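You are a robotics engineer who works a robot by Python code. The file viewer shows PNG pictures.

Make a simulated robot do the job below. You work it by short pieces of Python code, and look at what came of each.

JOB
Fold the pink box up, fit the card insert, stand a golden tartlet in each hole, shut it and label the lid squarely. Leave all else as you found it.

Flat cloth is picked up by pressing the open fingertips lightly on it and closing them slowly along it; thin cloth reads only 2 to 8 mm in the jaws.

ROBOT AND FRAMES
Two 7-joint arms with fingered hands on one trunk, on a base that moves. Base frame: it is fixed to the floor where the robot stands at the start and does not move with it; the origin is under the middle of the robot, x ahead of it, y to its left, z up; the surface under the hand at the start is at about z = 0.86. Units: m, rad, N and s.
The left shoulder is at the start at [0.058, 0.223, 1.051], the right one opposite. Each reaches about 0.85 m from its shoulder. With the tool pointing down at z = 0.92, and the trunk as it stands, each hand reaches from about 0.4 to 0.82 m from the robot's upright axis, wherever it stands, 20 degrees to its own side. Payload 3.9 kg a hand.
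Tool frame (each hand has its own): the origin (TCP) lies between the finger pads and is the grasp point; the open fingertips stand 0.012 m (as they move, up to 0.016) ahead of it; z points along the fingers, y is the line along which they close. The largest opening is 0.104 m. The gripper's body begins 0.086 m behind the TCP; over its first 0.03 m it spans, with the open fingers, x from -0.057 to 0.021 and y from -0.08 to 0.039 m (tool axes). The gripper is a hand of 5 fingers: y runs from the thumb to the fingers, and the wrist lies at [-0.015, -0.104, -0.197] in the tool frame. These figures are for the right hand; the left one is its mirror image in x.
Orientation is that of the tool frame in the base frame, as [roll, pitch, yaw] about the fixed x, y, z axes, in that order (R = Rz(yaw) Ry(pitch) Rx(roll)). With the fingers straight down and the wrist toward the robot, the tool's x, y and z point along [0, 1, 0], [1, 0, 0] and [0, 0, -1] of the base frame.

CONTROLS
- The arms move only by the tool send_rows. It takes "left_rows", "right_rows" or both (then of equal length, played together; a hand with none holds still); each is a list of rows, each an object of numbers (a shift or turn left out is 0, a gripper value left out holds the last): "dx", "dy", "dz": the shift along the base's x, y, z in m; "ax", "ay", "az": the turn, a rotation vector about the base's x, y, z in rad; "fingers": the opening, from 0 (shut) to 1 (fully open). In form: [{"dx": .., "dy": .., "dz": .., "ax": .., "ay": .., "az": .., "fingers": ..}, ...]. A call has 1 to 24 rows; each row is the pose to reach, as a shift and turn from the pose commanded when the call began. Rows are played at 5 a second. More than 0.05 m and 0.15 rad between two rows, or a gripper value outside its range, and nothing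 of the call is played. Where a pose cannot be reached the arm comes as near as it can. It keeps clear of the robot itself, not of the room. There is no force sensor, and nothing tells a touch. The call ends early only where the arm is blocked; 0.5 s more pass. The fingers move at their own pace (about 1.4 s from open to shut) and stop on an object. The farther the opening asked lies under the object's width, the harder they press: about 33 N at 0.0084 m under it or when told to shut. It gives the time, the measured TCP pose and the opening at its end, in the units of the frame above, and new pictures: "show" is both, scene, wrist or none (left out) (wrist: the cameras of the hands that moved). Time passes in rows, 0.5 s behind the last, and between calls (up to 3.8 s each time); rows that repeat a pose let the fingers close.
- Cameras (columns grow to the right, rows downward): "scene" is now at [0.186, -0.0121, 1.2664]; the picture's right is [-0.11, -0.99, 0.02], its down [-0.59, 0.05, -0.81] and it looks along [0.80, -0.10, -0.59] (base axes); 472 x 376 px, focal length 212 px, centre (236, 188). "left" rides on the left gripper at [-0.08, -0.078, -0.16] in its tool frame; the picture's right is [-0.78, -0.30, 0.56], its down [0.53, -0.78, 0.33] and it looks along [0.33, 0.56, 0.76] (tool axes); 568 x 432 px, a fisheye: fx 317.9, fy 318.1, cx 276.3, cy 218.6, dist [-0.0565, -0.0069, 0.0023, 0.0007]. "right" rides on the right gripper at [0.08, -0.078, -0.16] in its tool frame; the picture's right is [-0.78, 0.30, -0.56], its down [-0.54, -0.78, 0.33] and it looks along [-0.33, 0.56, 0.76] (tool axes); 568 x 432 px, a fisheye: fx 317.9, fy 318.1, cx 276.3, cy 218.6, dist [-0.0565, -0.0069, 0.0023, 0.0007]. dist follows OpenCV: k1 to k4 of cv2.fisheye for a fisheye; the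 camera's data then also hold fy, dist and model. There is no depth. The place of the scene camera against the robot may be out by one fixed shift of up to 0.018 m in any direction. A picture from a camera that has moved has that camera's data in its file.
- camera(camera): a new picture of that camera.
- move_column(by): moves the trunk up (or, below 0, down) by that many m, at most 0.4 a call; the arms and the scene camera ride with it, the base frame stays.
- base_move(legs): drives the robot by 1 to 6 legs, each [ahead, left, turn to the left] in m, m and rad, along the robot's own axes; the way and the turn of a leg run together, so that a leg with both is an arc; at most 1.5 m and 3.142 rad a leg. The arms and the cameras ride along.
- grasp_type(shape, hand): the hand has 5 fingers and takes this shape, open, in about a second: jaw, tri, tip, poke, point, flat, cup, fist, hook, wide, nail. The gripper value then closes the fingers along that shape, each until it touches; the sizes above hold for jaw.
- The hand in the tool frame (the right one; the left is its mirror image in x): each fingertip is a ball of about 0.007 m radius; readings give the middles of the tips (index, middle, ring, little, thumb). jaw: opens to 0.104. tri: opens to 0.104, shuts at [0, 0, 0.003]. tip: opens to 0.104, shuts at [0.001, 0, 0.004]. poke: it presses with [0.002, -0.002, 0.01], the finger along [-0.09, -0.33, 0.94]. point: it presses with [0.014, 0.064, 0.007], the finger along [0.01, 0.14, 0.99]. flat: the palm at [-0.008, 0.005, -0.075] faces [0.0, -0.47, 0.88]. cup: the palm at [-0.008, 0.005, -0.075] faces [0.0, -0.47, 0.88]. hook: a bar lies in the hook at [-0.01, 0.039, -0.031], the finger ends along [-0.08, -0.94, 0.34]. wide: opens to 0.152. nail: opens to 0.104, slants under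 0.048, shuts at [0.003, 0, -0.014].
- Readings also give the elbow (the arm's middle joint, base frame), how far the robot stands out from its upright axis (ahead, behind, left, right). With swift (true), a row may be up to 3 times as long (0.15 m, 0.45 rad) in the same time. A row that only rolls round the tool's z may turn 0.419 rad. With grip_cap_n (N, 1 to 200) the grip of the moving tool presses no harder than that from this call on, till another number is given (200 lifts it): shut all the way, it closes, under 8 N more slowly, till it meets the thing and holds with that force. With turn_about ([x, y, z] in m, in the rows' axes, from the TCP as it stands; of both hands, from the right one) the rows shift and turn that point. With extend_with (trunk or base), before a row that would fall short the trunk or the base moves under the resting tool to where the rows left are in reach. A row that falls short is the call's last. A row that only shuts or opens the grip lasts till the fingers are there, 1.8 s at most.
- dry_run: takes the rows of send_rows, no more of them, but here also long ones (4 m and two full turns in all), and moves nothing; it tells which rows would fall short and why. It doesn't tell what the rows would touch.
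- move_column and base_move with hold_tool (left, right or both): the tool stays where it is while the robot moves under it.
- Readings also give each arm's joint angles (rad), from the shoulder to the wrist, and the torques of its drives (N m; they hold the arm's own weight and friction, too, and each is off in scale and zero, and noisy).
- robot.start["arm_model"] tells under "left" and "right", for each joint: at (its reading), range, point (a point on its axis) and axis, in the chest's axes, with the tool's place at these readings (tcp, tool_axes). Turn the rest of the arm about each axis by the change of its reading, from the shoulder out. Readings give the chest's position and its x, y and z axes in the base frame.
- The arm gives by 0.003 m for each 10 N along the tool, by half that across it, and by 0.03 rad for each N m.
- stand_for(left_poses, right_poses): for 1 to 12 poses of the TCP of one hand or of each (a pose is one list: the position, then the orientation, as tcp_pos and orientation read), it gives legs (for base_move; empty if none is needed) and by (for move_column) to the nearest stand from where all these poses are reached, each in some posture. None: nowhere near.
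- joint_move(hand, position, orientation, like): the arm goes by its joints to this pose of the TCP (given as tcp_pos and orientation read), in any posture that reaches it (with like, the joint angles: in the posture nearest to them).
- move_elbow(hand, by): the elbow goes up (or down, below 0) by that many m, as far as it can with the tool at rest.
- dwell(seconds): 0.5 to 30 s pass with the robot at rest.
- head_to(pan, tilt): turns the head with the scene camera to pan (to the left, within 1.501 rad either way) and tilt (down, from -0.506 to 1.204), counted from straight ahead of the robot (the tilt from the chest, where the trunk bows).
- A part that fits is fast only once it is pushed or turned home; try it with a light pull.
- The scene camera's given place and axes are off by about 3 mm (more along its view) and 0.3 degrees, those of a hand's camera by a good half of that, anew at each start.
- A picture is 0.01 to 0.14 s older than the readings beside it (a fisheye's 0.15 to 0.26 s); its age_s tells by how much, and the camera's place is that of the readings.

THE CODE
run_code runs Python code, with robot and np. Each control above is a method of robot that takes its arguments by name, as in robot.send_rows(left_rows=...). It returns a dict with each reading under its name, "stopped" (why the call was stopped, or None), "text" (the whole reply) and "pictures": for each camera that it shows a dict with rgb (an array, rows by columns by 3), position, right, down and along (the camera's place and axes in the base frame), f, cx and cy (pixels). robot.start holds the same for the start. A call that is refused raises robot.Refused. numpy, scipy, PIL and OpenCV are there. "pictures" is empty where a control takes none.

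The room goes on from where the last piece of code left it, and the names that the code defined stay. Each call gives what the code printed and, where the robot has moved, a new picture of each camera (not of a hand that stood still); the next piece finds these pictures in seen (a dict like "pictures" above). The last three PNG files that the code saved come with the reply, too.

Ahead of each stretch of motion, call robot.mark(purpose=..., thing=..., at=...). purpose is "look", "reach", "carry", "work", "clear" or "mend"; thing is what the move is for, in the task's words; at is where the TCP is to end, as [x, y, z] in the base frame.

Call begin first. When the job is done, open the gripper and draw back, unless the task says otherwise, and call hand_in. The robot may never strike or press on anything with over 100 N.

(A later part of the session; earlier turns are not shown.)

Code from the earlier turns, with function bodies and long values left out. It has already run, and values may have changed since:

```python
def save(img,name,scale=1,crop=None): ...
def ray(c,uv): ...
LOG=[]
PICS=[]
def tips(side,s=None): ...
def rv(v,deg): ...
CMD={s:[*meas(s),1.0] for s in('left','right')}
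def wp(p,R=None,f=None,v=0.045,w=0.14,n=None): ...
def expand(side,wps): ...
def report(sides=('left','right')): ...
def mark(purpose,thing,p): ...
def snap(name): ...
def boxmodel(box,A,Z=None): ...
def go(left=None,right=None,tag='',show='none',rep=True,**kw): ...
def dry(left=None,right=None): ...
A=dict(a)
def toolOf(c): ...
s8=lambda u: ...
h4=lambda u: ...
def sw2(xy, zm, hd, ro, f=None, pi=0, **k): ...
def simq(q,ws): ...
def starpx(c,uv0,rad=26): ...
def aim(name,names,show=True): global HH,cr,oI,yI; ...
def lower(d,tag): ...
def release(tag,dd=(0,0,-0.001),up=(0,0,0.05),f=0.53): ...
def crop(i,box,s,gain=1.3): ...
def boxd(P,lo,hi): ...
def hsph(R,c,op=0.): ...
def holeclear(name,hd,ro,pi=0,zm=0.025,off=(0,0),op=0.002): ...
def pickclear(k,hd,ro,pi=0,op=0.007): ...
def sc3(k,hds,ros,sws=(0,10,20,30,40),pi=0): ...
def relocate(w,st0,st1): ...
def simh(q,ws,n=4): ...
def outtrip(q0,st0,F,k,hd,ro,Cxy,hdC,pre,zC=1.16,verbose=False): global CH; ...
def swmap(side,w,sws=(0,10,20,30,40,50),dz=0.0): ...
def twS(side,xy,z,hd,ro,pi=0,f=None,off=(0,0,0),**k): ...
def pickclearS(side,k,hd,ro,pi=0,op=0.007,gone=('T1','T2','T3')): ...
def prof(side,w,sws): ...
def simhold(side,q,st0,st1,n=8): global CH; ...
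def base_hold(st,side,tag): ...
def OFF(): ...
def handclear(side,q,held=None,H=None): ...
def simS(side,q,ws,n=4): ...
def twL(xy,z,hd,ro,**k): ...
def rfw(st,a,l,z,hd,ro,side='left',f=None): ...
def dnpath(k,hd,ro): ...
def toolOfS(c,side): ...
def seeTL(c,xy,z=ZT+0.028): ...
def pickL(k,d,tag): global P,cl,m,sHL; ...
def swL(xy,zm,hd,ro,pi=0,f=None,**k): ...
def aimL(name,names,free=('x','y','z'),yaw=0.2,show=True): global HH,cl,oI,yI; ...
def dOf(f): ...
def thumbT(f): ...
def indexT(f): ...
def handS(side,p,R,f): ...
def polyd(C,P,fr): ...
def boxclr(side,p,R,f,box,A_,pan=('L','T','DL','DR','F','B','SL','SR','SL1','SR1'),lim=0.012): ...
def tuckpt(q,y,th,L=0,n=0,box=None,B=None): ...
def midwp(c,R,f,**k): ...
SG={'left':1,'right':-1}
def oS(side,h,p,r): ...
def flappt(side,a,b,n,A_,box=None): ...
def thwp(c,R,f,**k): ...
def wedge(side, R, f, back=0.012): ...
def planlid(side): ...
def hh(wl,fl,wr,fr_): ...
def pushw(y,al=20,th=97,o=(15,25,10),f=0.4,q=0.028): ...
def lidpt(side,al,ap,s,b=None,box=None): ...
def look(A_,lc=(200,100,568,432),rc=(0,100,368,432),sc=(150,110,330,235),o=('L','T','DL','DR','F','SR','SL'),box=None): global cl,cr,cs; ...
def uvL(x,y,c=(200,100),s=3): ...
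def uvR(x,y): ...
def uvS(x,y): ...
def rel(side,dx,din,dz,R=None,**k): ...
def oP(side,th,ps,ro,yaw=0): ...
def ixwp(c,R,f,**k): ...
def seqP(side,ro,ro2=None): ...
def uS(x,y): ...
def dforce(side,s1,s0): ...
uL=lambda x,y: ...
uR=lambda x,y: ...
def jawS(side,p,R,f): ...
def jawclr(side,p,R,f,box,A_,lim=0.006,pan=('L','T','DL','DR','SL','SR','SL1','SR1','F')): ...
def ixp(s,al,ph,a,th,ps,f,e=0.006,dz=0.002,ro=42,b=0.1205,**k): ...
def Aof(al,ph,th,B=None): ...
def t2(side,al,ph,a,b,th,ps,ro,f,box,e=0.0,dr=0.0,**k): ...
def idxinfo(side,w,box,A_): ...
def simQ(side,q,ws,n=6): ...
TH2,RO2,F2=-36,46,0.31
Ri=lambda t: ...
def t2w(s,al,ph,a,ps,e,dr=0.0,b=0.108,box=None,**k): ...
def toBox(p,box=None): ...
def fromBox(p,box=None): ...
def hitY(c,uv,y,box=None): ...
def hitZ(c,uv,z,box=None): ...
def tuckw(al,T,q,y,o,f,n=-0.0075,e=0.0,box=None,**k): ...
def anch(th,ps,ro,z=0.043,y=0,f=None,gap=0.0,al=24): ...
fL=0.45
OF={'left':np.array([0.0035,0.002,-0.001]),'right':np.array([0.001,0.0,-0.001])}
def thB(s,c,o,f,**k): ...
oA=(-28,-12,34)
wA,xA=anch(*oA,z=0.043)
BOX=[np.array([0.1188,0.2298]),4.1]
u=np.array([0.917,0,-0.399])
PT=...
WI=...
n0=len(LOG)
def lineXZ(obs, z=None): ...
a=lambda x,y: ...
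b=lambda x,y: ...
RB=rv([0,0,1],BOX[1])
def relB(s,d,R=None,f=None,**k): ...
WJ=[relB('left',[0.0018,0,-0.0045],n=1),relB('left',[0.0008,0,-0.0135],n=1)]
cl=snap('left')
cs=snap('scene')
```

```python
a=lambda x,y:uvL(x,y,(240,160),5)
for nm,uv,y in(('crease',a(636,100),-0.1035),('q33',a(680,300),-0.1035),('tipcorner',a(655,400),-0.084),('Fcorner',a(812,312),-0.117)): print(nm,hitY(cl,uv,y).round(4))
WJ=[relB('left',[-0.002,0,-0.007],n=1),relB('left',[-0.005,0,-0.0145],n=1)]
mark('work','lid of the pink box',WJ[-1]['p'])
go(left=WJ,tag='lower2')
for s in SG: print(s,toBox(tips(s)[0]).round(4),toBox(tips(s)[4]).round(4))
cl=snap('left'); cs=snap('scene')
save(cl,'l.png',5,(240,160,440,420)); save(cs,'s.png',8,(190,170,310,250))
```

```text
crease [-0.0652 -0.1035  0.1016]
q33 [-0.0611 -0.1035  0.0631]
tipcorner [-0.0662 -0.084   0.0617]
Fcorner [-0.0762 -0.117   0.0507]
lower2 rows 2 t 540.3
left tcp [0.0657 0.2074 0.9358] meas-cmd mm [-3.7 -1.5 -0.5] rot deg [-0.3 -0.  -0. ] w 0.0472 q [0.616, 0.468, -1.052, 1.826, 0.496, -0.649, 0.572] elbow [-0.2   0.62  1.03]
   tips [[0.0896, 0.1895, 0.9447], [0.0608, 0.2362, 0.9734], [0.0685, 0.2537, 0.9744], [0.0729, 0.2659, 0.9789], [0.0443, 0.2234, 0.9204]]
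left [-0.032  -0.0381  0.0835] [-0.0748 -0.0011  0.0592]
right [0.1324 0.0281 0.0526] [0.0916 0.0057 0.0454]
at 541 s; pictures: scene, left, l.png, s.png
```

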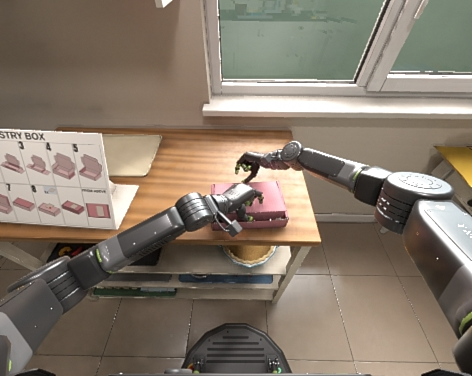

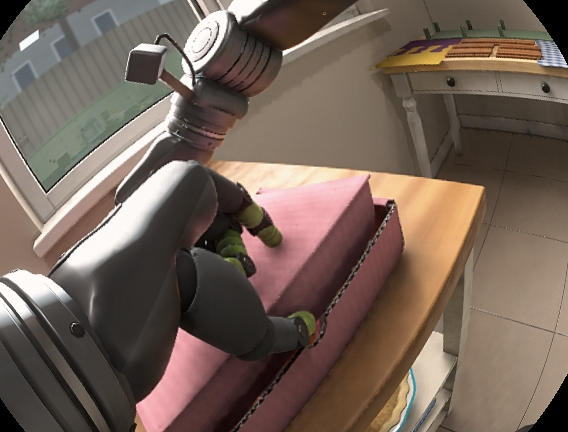

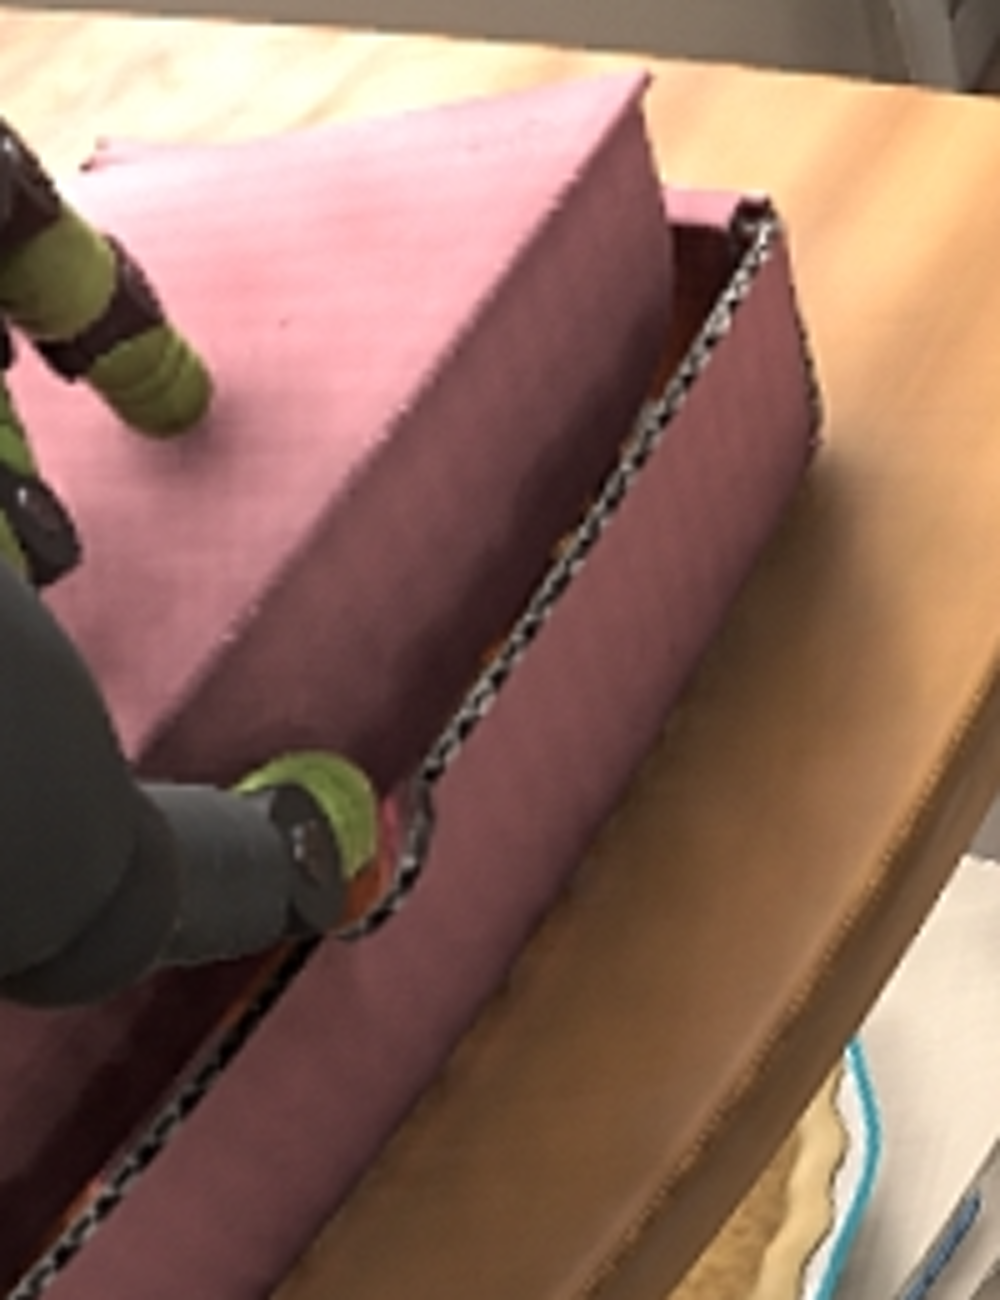

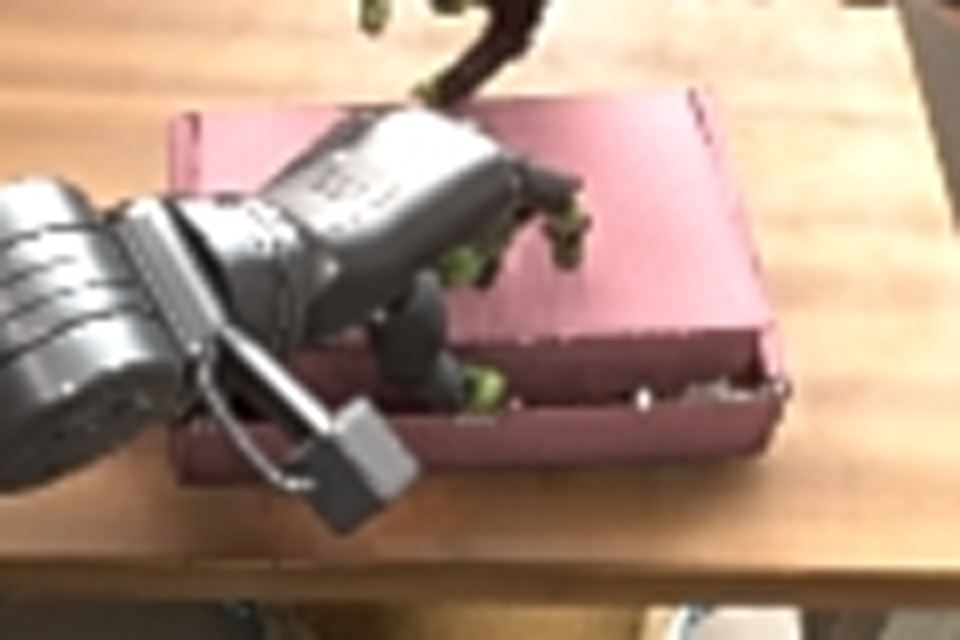

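```python
i0=toBox(CMD['left'][0]+CMD['left'][1]@indexT(fL)); print(i0.round(4))
def ixB(s,c,o,f,**k): return ixwp(fromBox(c),oP(s,*o,BOX[1]),f,**k)
WK={'left':[ixB('left',i0+[-0.006,0,0.0005],(-35,-27,34),fL,n=1),ixB('left',i0+[-0.009,0,-0.001],(-33,-20,33),fL,n=1),ixB('left',i0+[-0.010,0,-0.005],(-30,-13,32),fL,n=1),ixB('left',i0+[-0.011,0,-0.011],(-27,-7,31),fL,n=1),
            ixB('left',i0+[-0.012,0,-0.017],(-25,-3,30),fL,n=1),ixB('left',i0+[-0.012,0,-0.021],(-25,-2,30),fL,n=1),ixB('left',i0+[-0.012,0,-0.024],(-25,-2,30),fL,n=1)],
    'right':[thB('right',[xA+0.002,0.004,0.044],oA,F2,n=1),thB('right',[xA+0.012,-0.004,0.058],oA,F2,n=1),thB('right',[0.10,-0.04,0.085],(-28,-15,35),F2,n=1),thB('right',[0.05,-0.155,0.11],(-30,-25,38),F2,v=0.035)]}
BX=[BOX[0]+RB[:2,:2]@[0.005,0],BOX[1]]
for x,al in zip(expand('left',WK['left']),(11,10,8,5,2,0,0)): print(toBox(x[0]+x[1]@thumbT(fL)-OF['left']).round(3),boxclr('left',x[0]-OF['left'],x[1],x[2],BX,Aof(al,87,88,91),lim=0.006))
if dry(left=WK['left'],right=WK['right']):
    mark('work','lid of the pink box',WK['left'][-1]['p']); n0=len(LOG)
    go(left=WK['left'],right=WK['right'],tag='pressLid')
    for s in SG: print(s,toBox(tips(s)[0]).round(4),toBox(tips(s)[4]).round(4),dforce(s,LOG[-1][1],LOG[n0-1][1]))
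    cl=snap('left'); cs=snap('scene'); cr=snap('right')
    save(cl,'l.png',4,(200,130,460,432)); save(cs,'s.png',8,(190,170,310,250)); save(cr,'r.png',3,(0,130,368,432))
```

```text
[-0.0293 -0.0367  0.0837]
[-0.084 -0.003  0.063] {'idx-L': -0.6, 'th-T': 0.0, 'th-F': 1.0}
[-0.09  -0.005  0.067] {'idx-L': -0.4}
[-0.095 -0.007  0.069] {'idx-L': -0.0}
[-0.098 -0.01   0.068] {'idx-L': 0.6}
[-0.1   -0.012  0.066] {'idx-L': 1.2}
[-0.1   -0.012  0.063] {'idx-L': 1.6}
[-0.1   -0.012  0.06 ] {'idx-L': -1.4}
left every row is in reach
right every row is in reach
pressLid rows 8 t 543.5
left tcp [0.0547 0.1999 0.9363] meas-cmd mm [ 1.7 -2.8 12.9] rot deg [-1.1 -1.7  0.3] w 0.0477 q [0.637, 0.377, -0.974, 1.778, 0.651, -0.96, 0.826] elbow [-0.19  0.59  1.03]
   tips [[0.0814, 0.187, 0.9353], [0.0596, 0.2304, 0.9725], [0.0632, 0.249, 0.9703], [0.0665, 0.2621, 0.9726], [0.0261, 0.2102, 0.9311]]
right tcp [0.1984 0.0896 0.9797] meas-cmd mm [-0.2 -0.9 -1.8] rot deg [-0.2 -0.   0.1] w 0.0337 q [1.091, 0.806, -1.318, 1.222, 2.337, -0.63, -0.801] elbow [-0.15 -0.19  1.17]
   tips [[0.2159, 0.1046, 0.9848], [0.1999, 0.0558, 1.0148], [0.2091, 0.0408, 1.0137], [0.2166, 0.0289, 1.0141], [0.1793, 0.0775, 0.968]]
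left [-0.0404 -0.04    0.0741] [-0.0939 -0.0129  0.0699] [ -8.5  -3.7 -18. ]
right [ 0.0879 -0.1318  0.1236] [ 0.0494 -0.1562  0.1068] [ 4.8 -1.5  4.3]
at 543 s; pictures: scene, right, left, l.png, s.png, r.png
```

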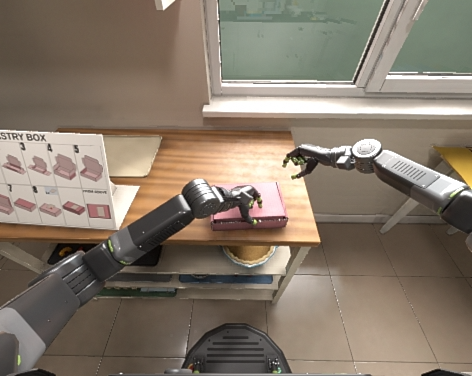

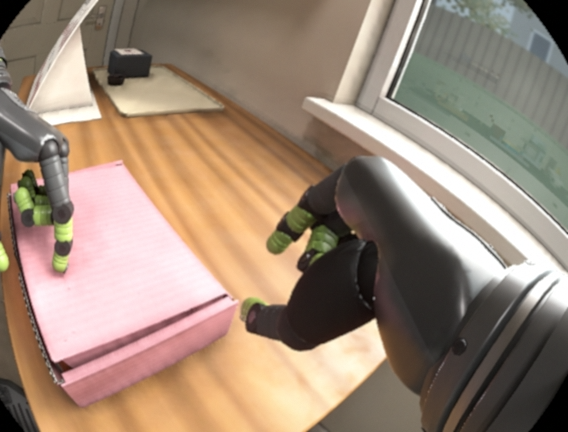

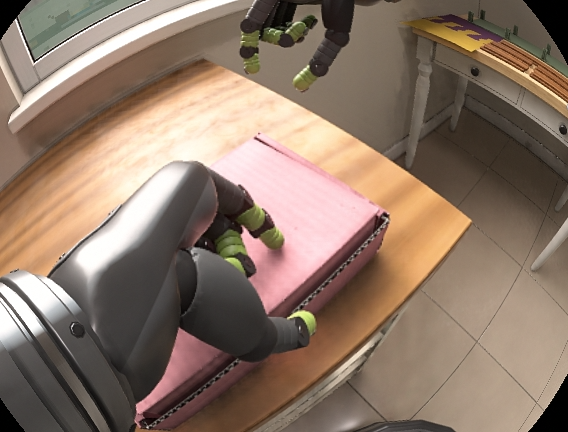

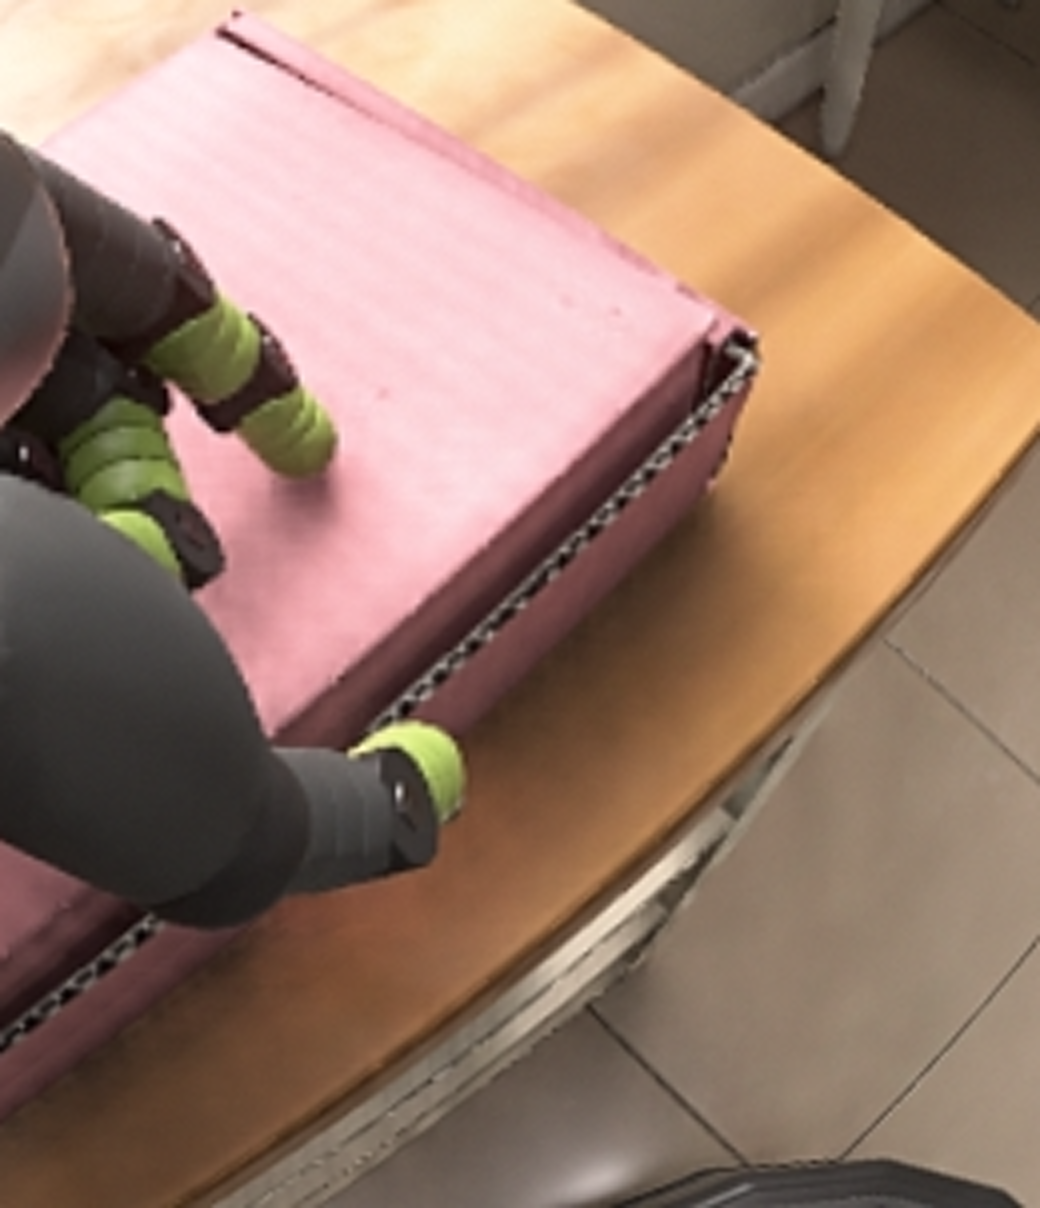

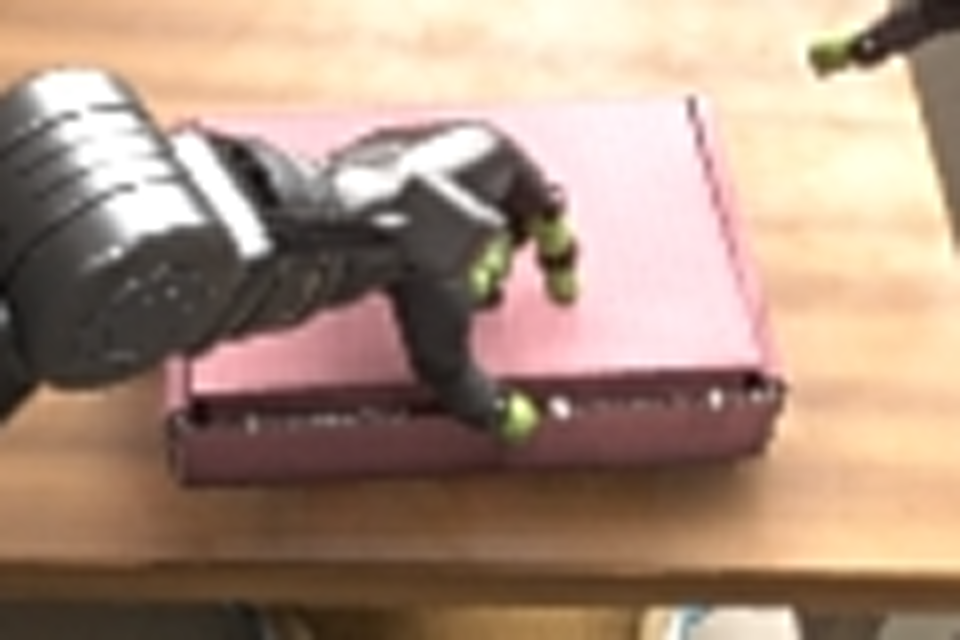

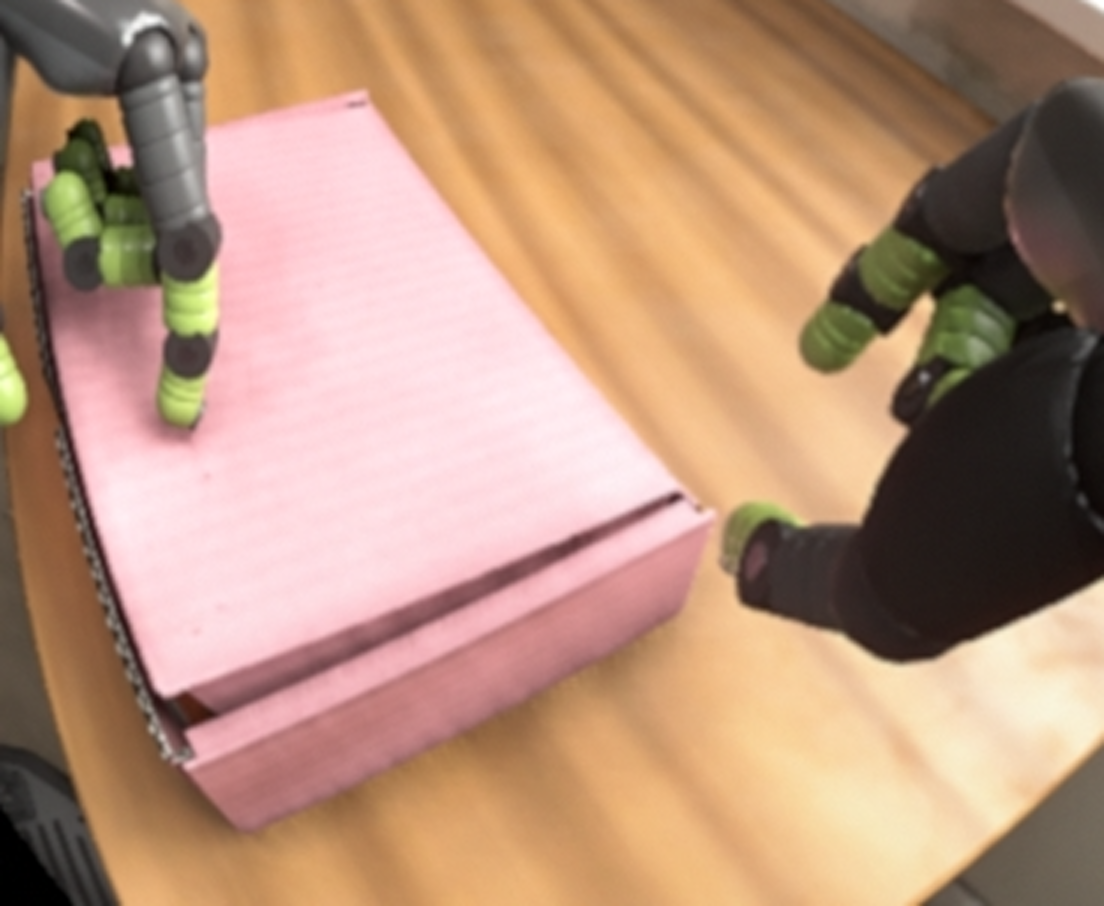

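```python
import inspect
cs=snap('scene'); cl=snap('left'); cr=snap('right')
save(cs,'s.png',6,(150,110,330,235)); save(cl,'l.png',2); save(cr,'r.png',2)
print(A); print(BOX); report(['left','right'])
print([ (i,l[0]) for i,l in enumerate(LOG)][-25:])
```

```text
{'F': 85, 'B': 88, 'L': -0.4, 'T': 54, 'DL': 1, 'DR': 1, 'FL': 90, 'FR': 90, 'BL': 90, 'BR': 90, 'SL': 88, 'SL1': 90, 'SL2': 90, 'SR': 88, 'SR1': 90, 'SR2': 90}
[array([0.1188, 0.2298]), 4.1]
left tcp [0.0547 0.1999 0.9363] meas-cmd mm [ 1.7 -2.8 12.9] rot deg [-1.1 -1.7  0.3] w 0.0477 q [0.637, 0.377, -0.974, 1.778, 0.651, -0.96, 0.826] elbow [-0.19  0.59  1.03]
   tips [[0.0814, 0.187, 0.9353], [0.0596, 0.2304, 0.9725], [0.0632, 0.249, 0.9703], [0.0665, 0.2621, 0.9726], [0.0261, 0.2102, 0.9311]]
right tcp [0.1984 0.0896 0.9797] meas-cmd mm [-0.2 -0.9 -1.8] rot deg [-0.2 -0.   0.1] w 0.0337 q [1.091, 0.806, -1.318, 1.222, 2.337, -0.63, -0.801] elbow [-0.15 -0.19  1.17]
   tips [[0.2159, 0.1046, 0.9848], [0.1999, 0.0558, 1.0148], [0.2091, 0.0408, 1.0137], [0.2166, 0.0289, 1.0141], [0.1793, 0.0775, 0.968]]
[(189, 'pushBack'), (190, 'foldFlaps1'), (191, 'foldFlaps2'), (192, 'foldFlaps3'), (193, 'relFlaps'), (194, 'jawleft'), (195, 'jawright'), (196, 'jawFlaps'), (197, 'jawFold'), (198, 'relJaw'), (199, 'tipleft'), (200, 'tipright'), (201, 'pinchFlaps2'), (202, 'foldFlaps4'), (203, 'foldFlaps5'), (204, 'elbowL2'), (205, 'toT2'), (206, 'T2fold'), (207, 'swing'), (208, 'toTuckFace'), (209, 'anchor'), (210, 'tuckIn'), (211, 'lower1'), (212, 'lower2'), (213, 'pressLid')]
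at 543 s; pictures: s.png, l.png, r.png
```

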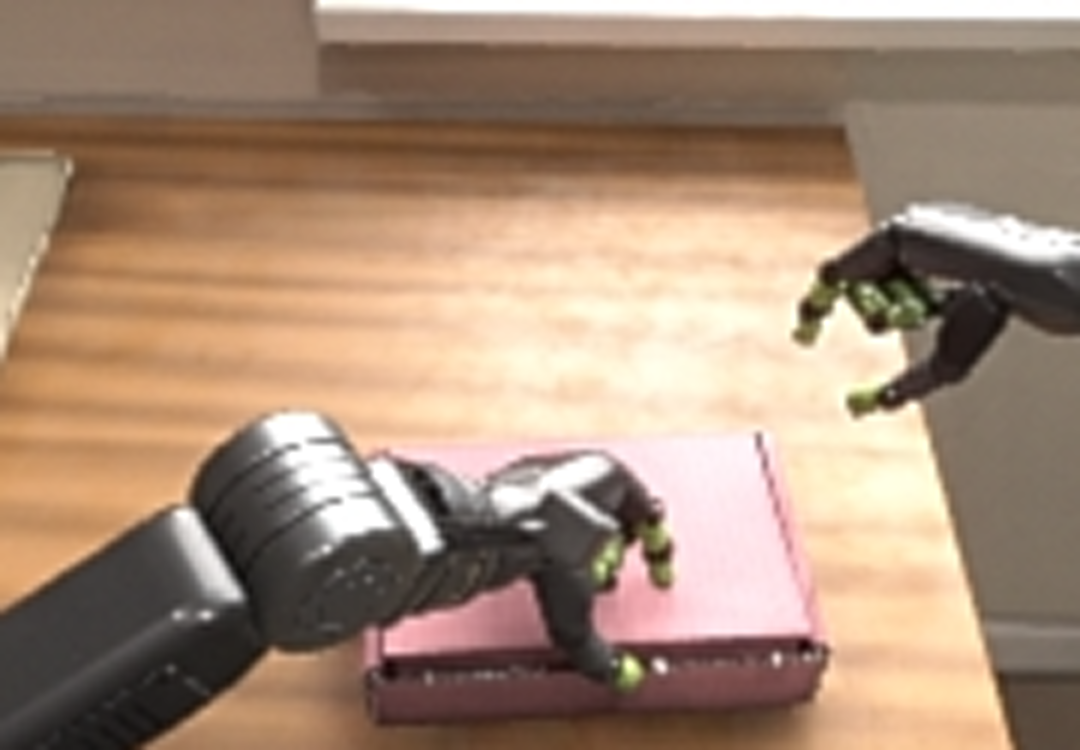

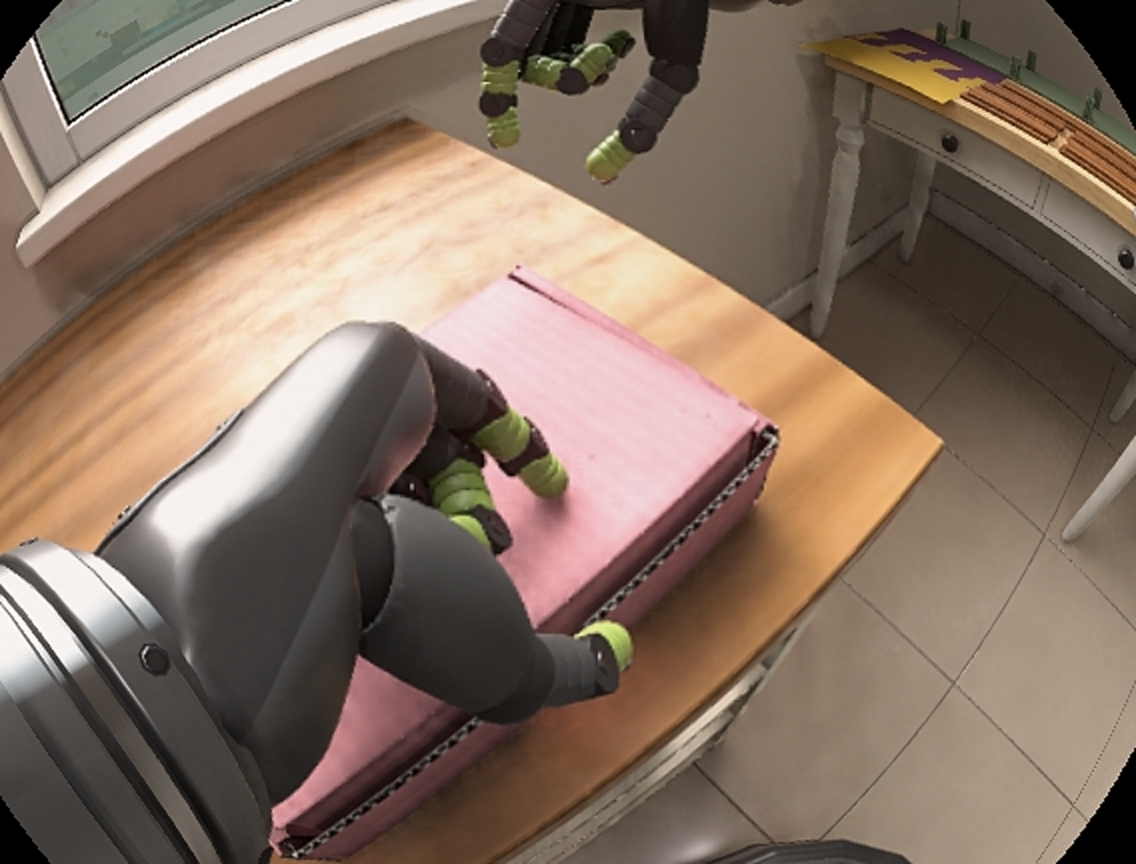

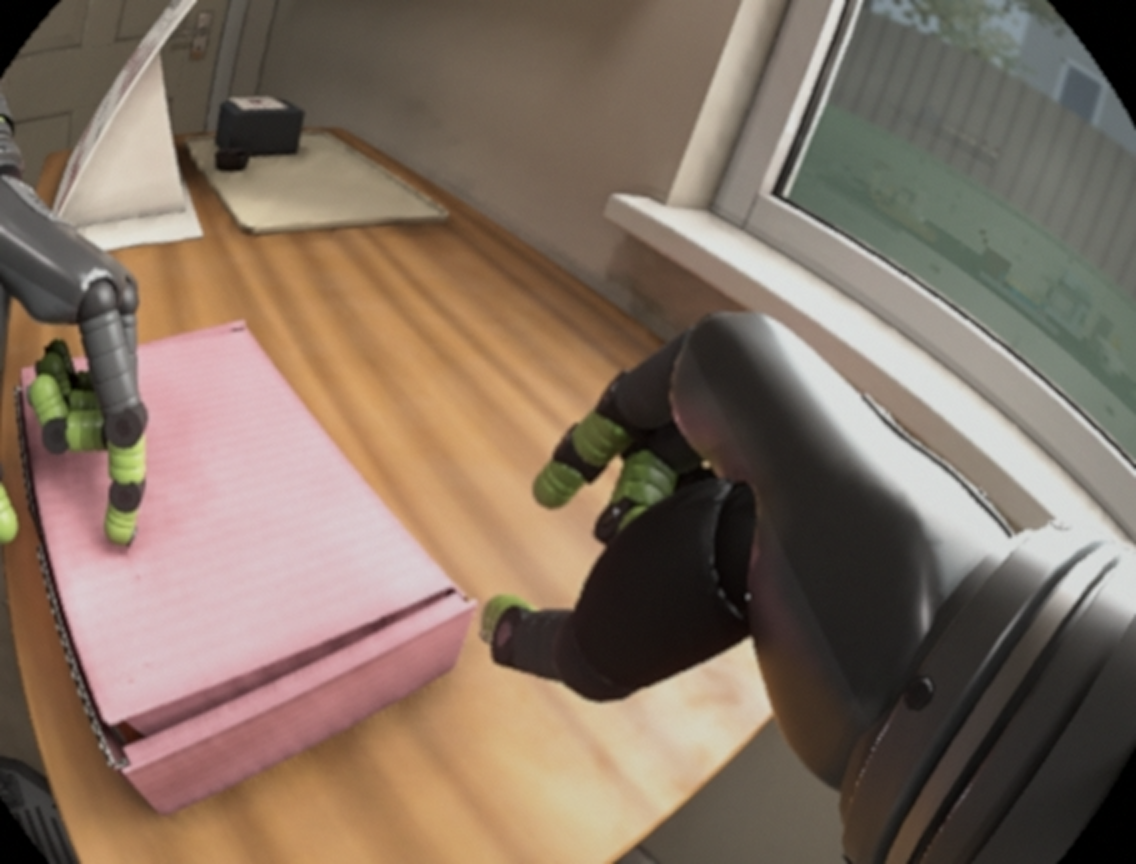

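```python
save(cr,'r.png',6,(10,270,250,420)); save(cl,'l.png',6,(240,120,410,330)); save(cl,'s.png',6,(120,300,330,432))
print(A.keys()); 
import pprint
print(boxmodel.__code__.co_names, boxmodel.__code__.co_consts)
```

```text
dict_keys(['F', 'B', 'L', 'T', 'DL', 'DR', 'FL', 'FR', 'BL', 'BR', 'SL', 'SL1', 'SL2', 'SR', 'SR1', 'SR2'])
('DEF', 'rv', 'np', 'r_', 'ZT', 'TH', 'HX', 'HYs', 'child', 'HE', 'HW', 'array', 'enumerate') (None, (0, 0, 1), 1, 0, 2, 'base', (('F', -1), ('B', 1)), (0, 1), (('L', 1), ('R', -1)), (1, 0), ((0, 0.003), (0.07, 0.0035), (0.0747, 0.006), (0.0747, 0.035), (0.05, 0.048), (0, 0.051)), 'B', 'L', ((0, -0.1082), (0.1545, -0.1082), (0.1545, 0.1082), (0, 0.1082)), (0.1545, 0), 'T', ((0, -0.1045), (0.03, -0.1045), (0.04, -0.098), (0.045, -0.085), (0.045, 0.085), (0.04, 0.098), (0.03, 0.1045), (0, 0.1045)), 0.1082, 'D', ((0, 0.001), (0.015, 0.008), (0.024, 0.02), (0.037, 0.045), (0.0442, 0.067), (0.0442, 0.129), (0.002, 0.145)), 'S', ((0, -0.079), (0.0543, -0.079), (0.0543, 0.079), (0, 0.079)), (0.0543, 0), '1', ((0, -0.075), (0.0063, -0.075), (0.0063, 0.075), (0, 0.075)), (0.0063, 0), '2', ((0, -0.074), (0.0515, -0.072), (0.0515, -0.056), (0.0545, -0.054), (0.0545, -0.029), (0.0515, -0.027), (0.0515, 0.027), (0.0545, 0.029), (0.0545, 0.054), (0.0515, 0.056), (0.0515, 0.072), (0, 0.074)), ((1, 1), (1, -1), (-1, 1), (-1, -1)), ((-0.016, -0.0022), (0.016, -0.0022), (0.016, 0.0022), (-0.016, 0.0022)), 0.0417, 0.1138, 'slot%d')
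at 543 s; pictures: r.png, l.png, s.png
```

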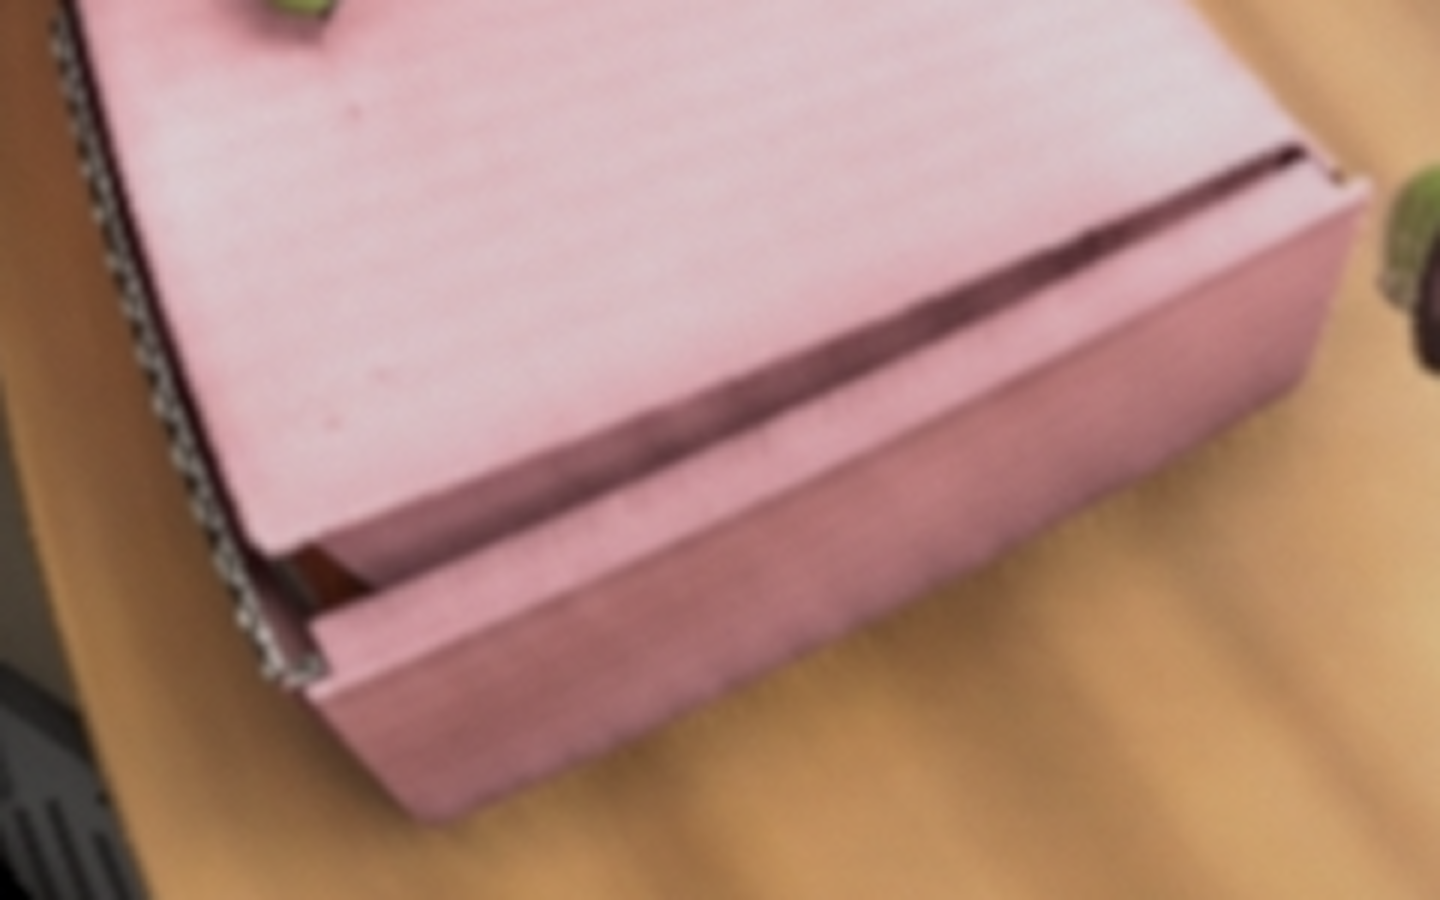

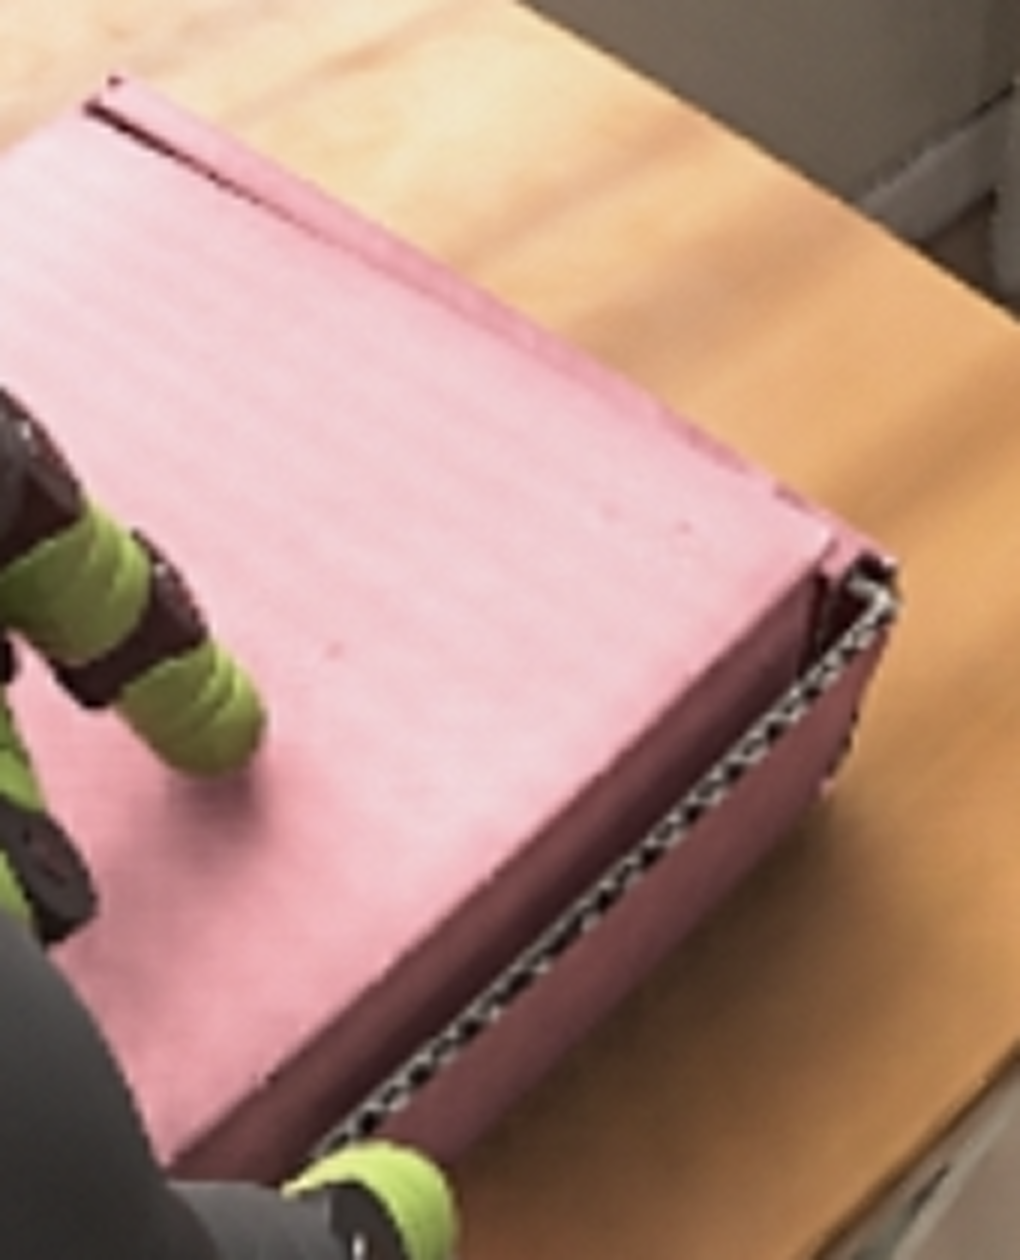

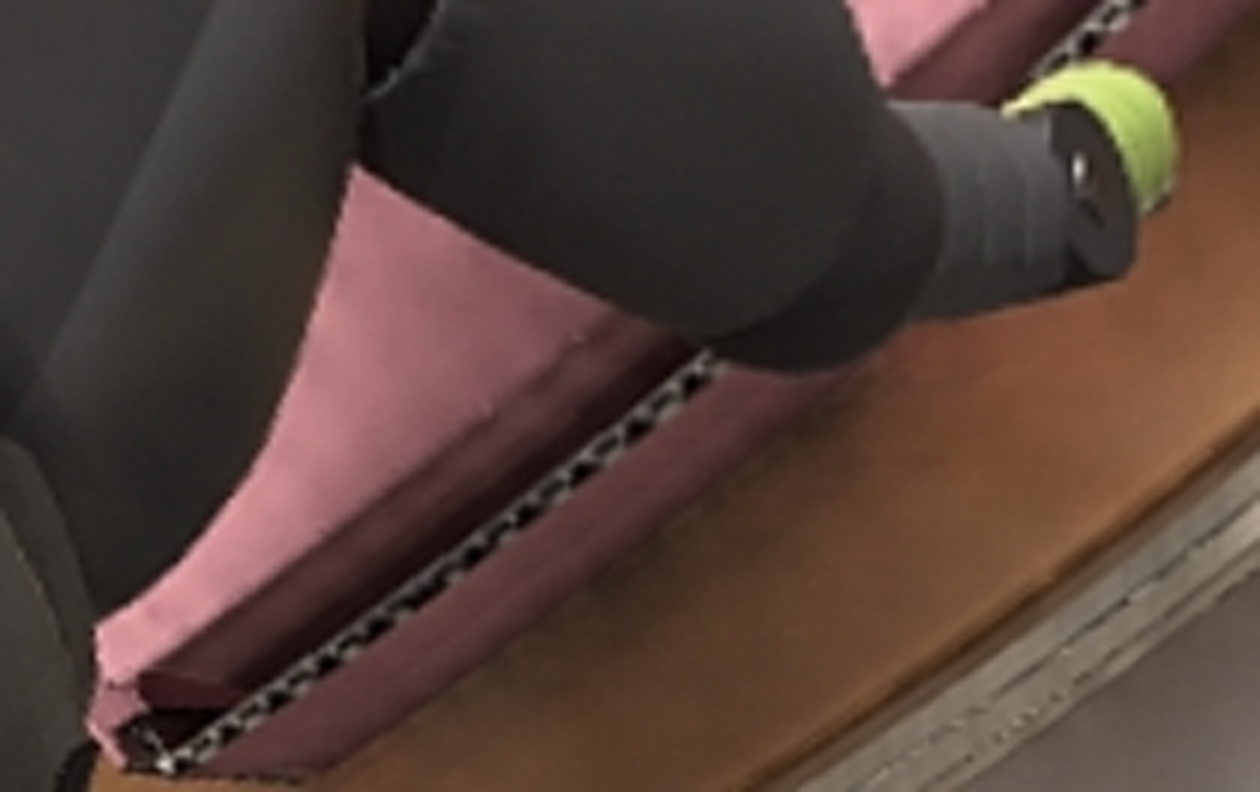

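```python
save(PICS[314][2],'l.png',2); save(PICS[316][2],'s.png',2); save(PICS[317][2],'r.png',2)
for k in ['INS','HO','IC','TD','CT','CR','ZG','TH','HX','HE','HW']:
    print(k, globals()[k])
```

```text
INS {'a': np.float64(0.07303734354430282), 'b': np.float64(0.10840185064712801), 'px': np.float64(0.03774535261427848), 'py': np.float64(0.07153627745346733), 'r': np.float64(0.028351252352050202)}
HO {'FL': array([0.1065, 0.333 ]), 'FM': array([0.1067, 0.2614]), 'FR': array([0.107 , 0.1899]), 'BL': array([0.182 , 0.3332]), 'BM': array([0.1822, 0.2617]), 'BR': array([0.1825, 0.1902])}
IC [0.1474 0.2594]
TD {'rt': 0.0275, 'rb': 0.0232, 'h': 0.0207, 'zb': 0.007, 'rj': 0.0213, 'zj': 0.0202}
CT [ 0.0778 -0.0815 -0.1584]
CR [[-0.7749 -0.5344 -0.3376]
 [ 0.2933 -0.7771  0.5568]
 [-0.5599  0.3325  0.7589]]
ZG 0.8812
TH 0.002
HX 0.0782
HE 0.117
HW 0.0535
at 543 s; pictures: l.png, s.png, r.png
```

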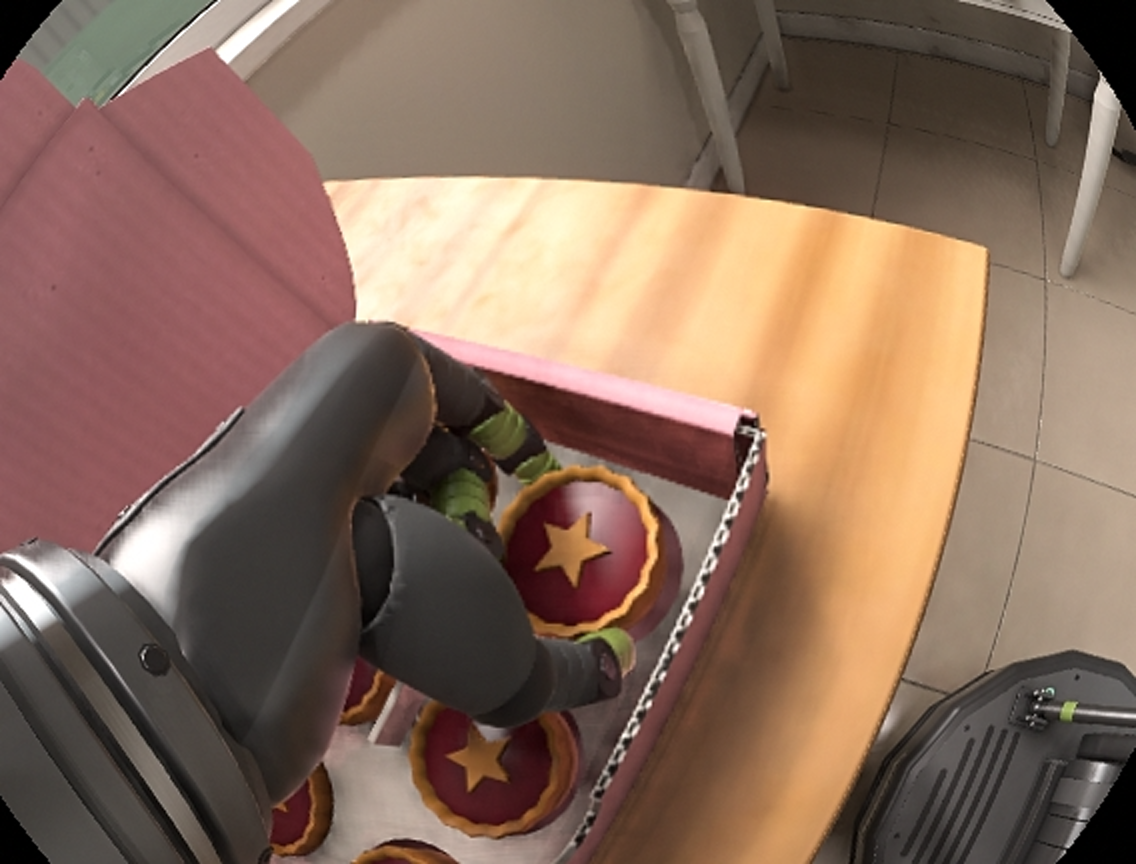

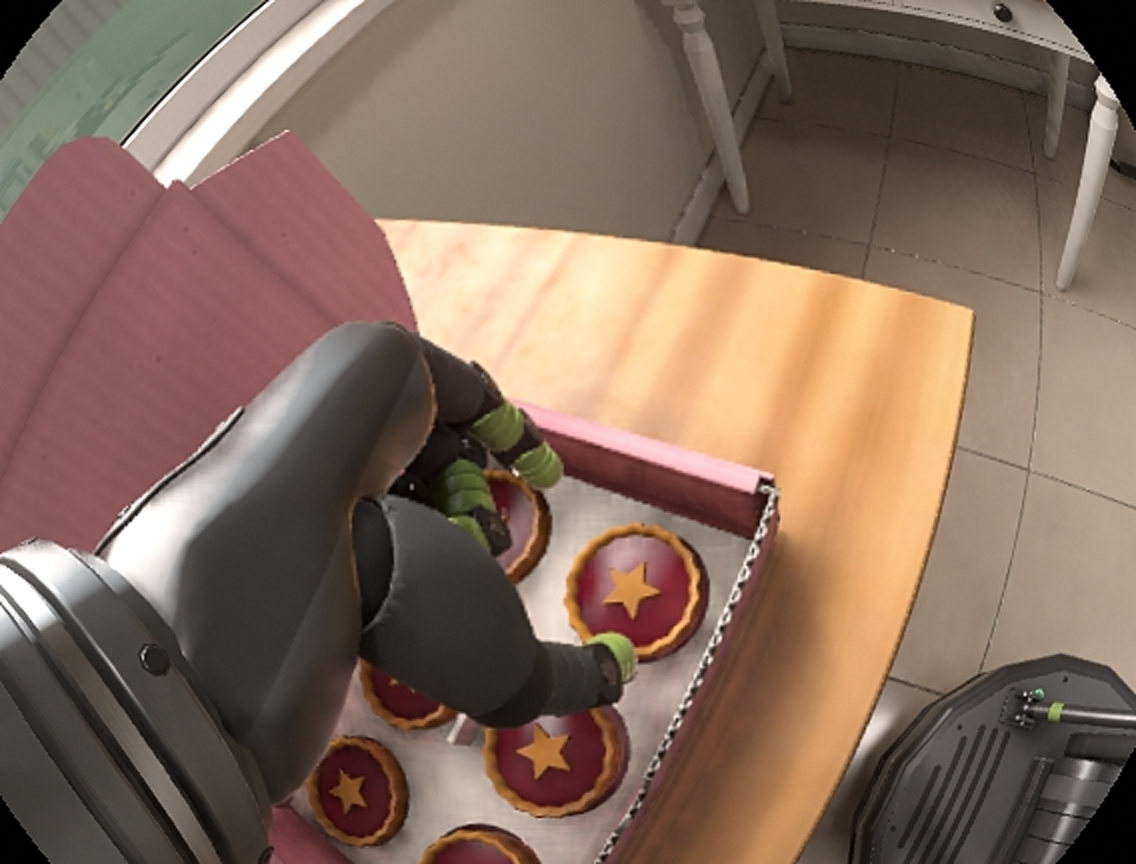

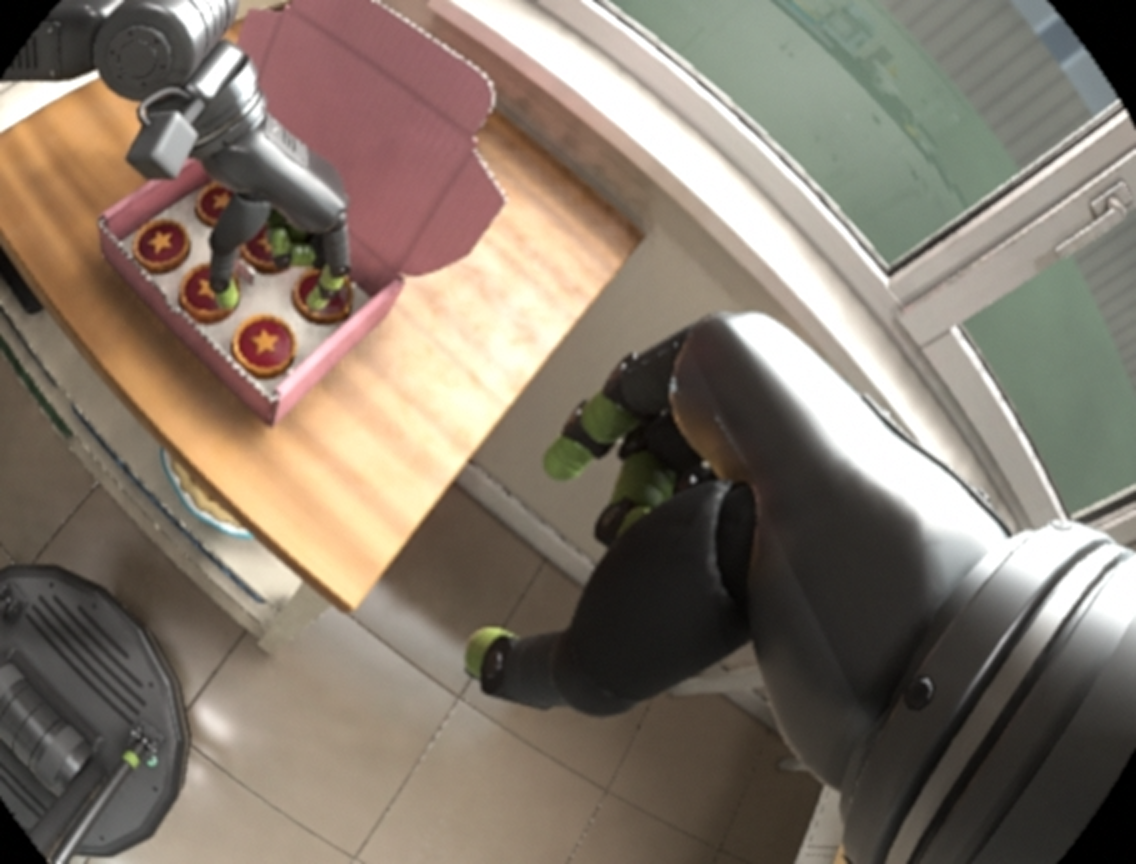

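```python
save(PICS[238][2],'l.png',2); save(PICS[246][2],'s.png',2); save(PICS[252][2],'r.png',2)
```

```text
at 543 s; pictures: l.png, s.png, r.png
```

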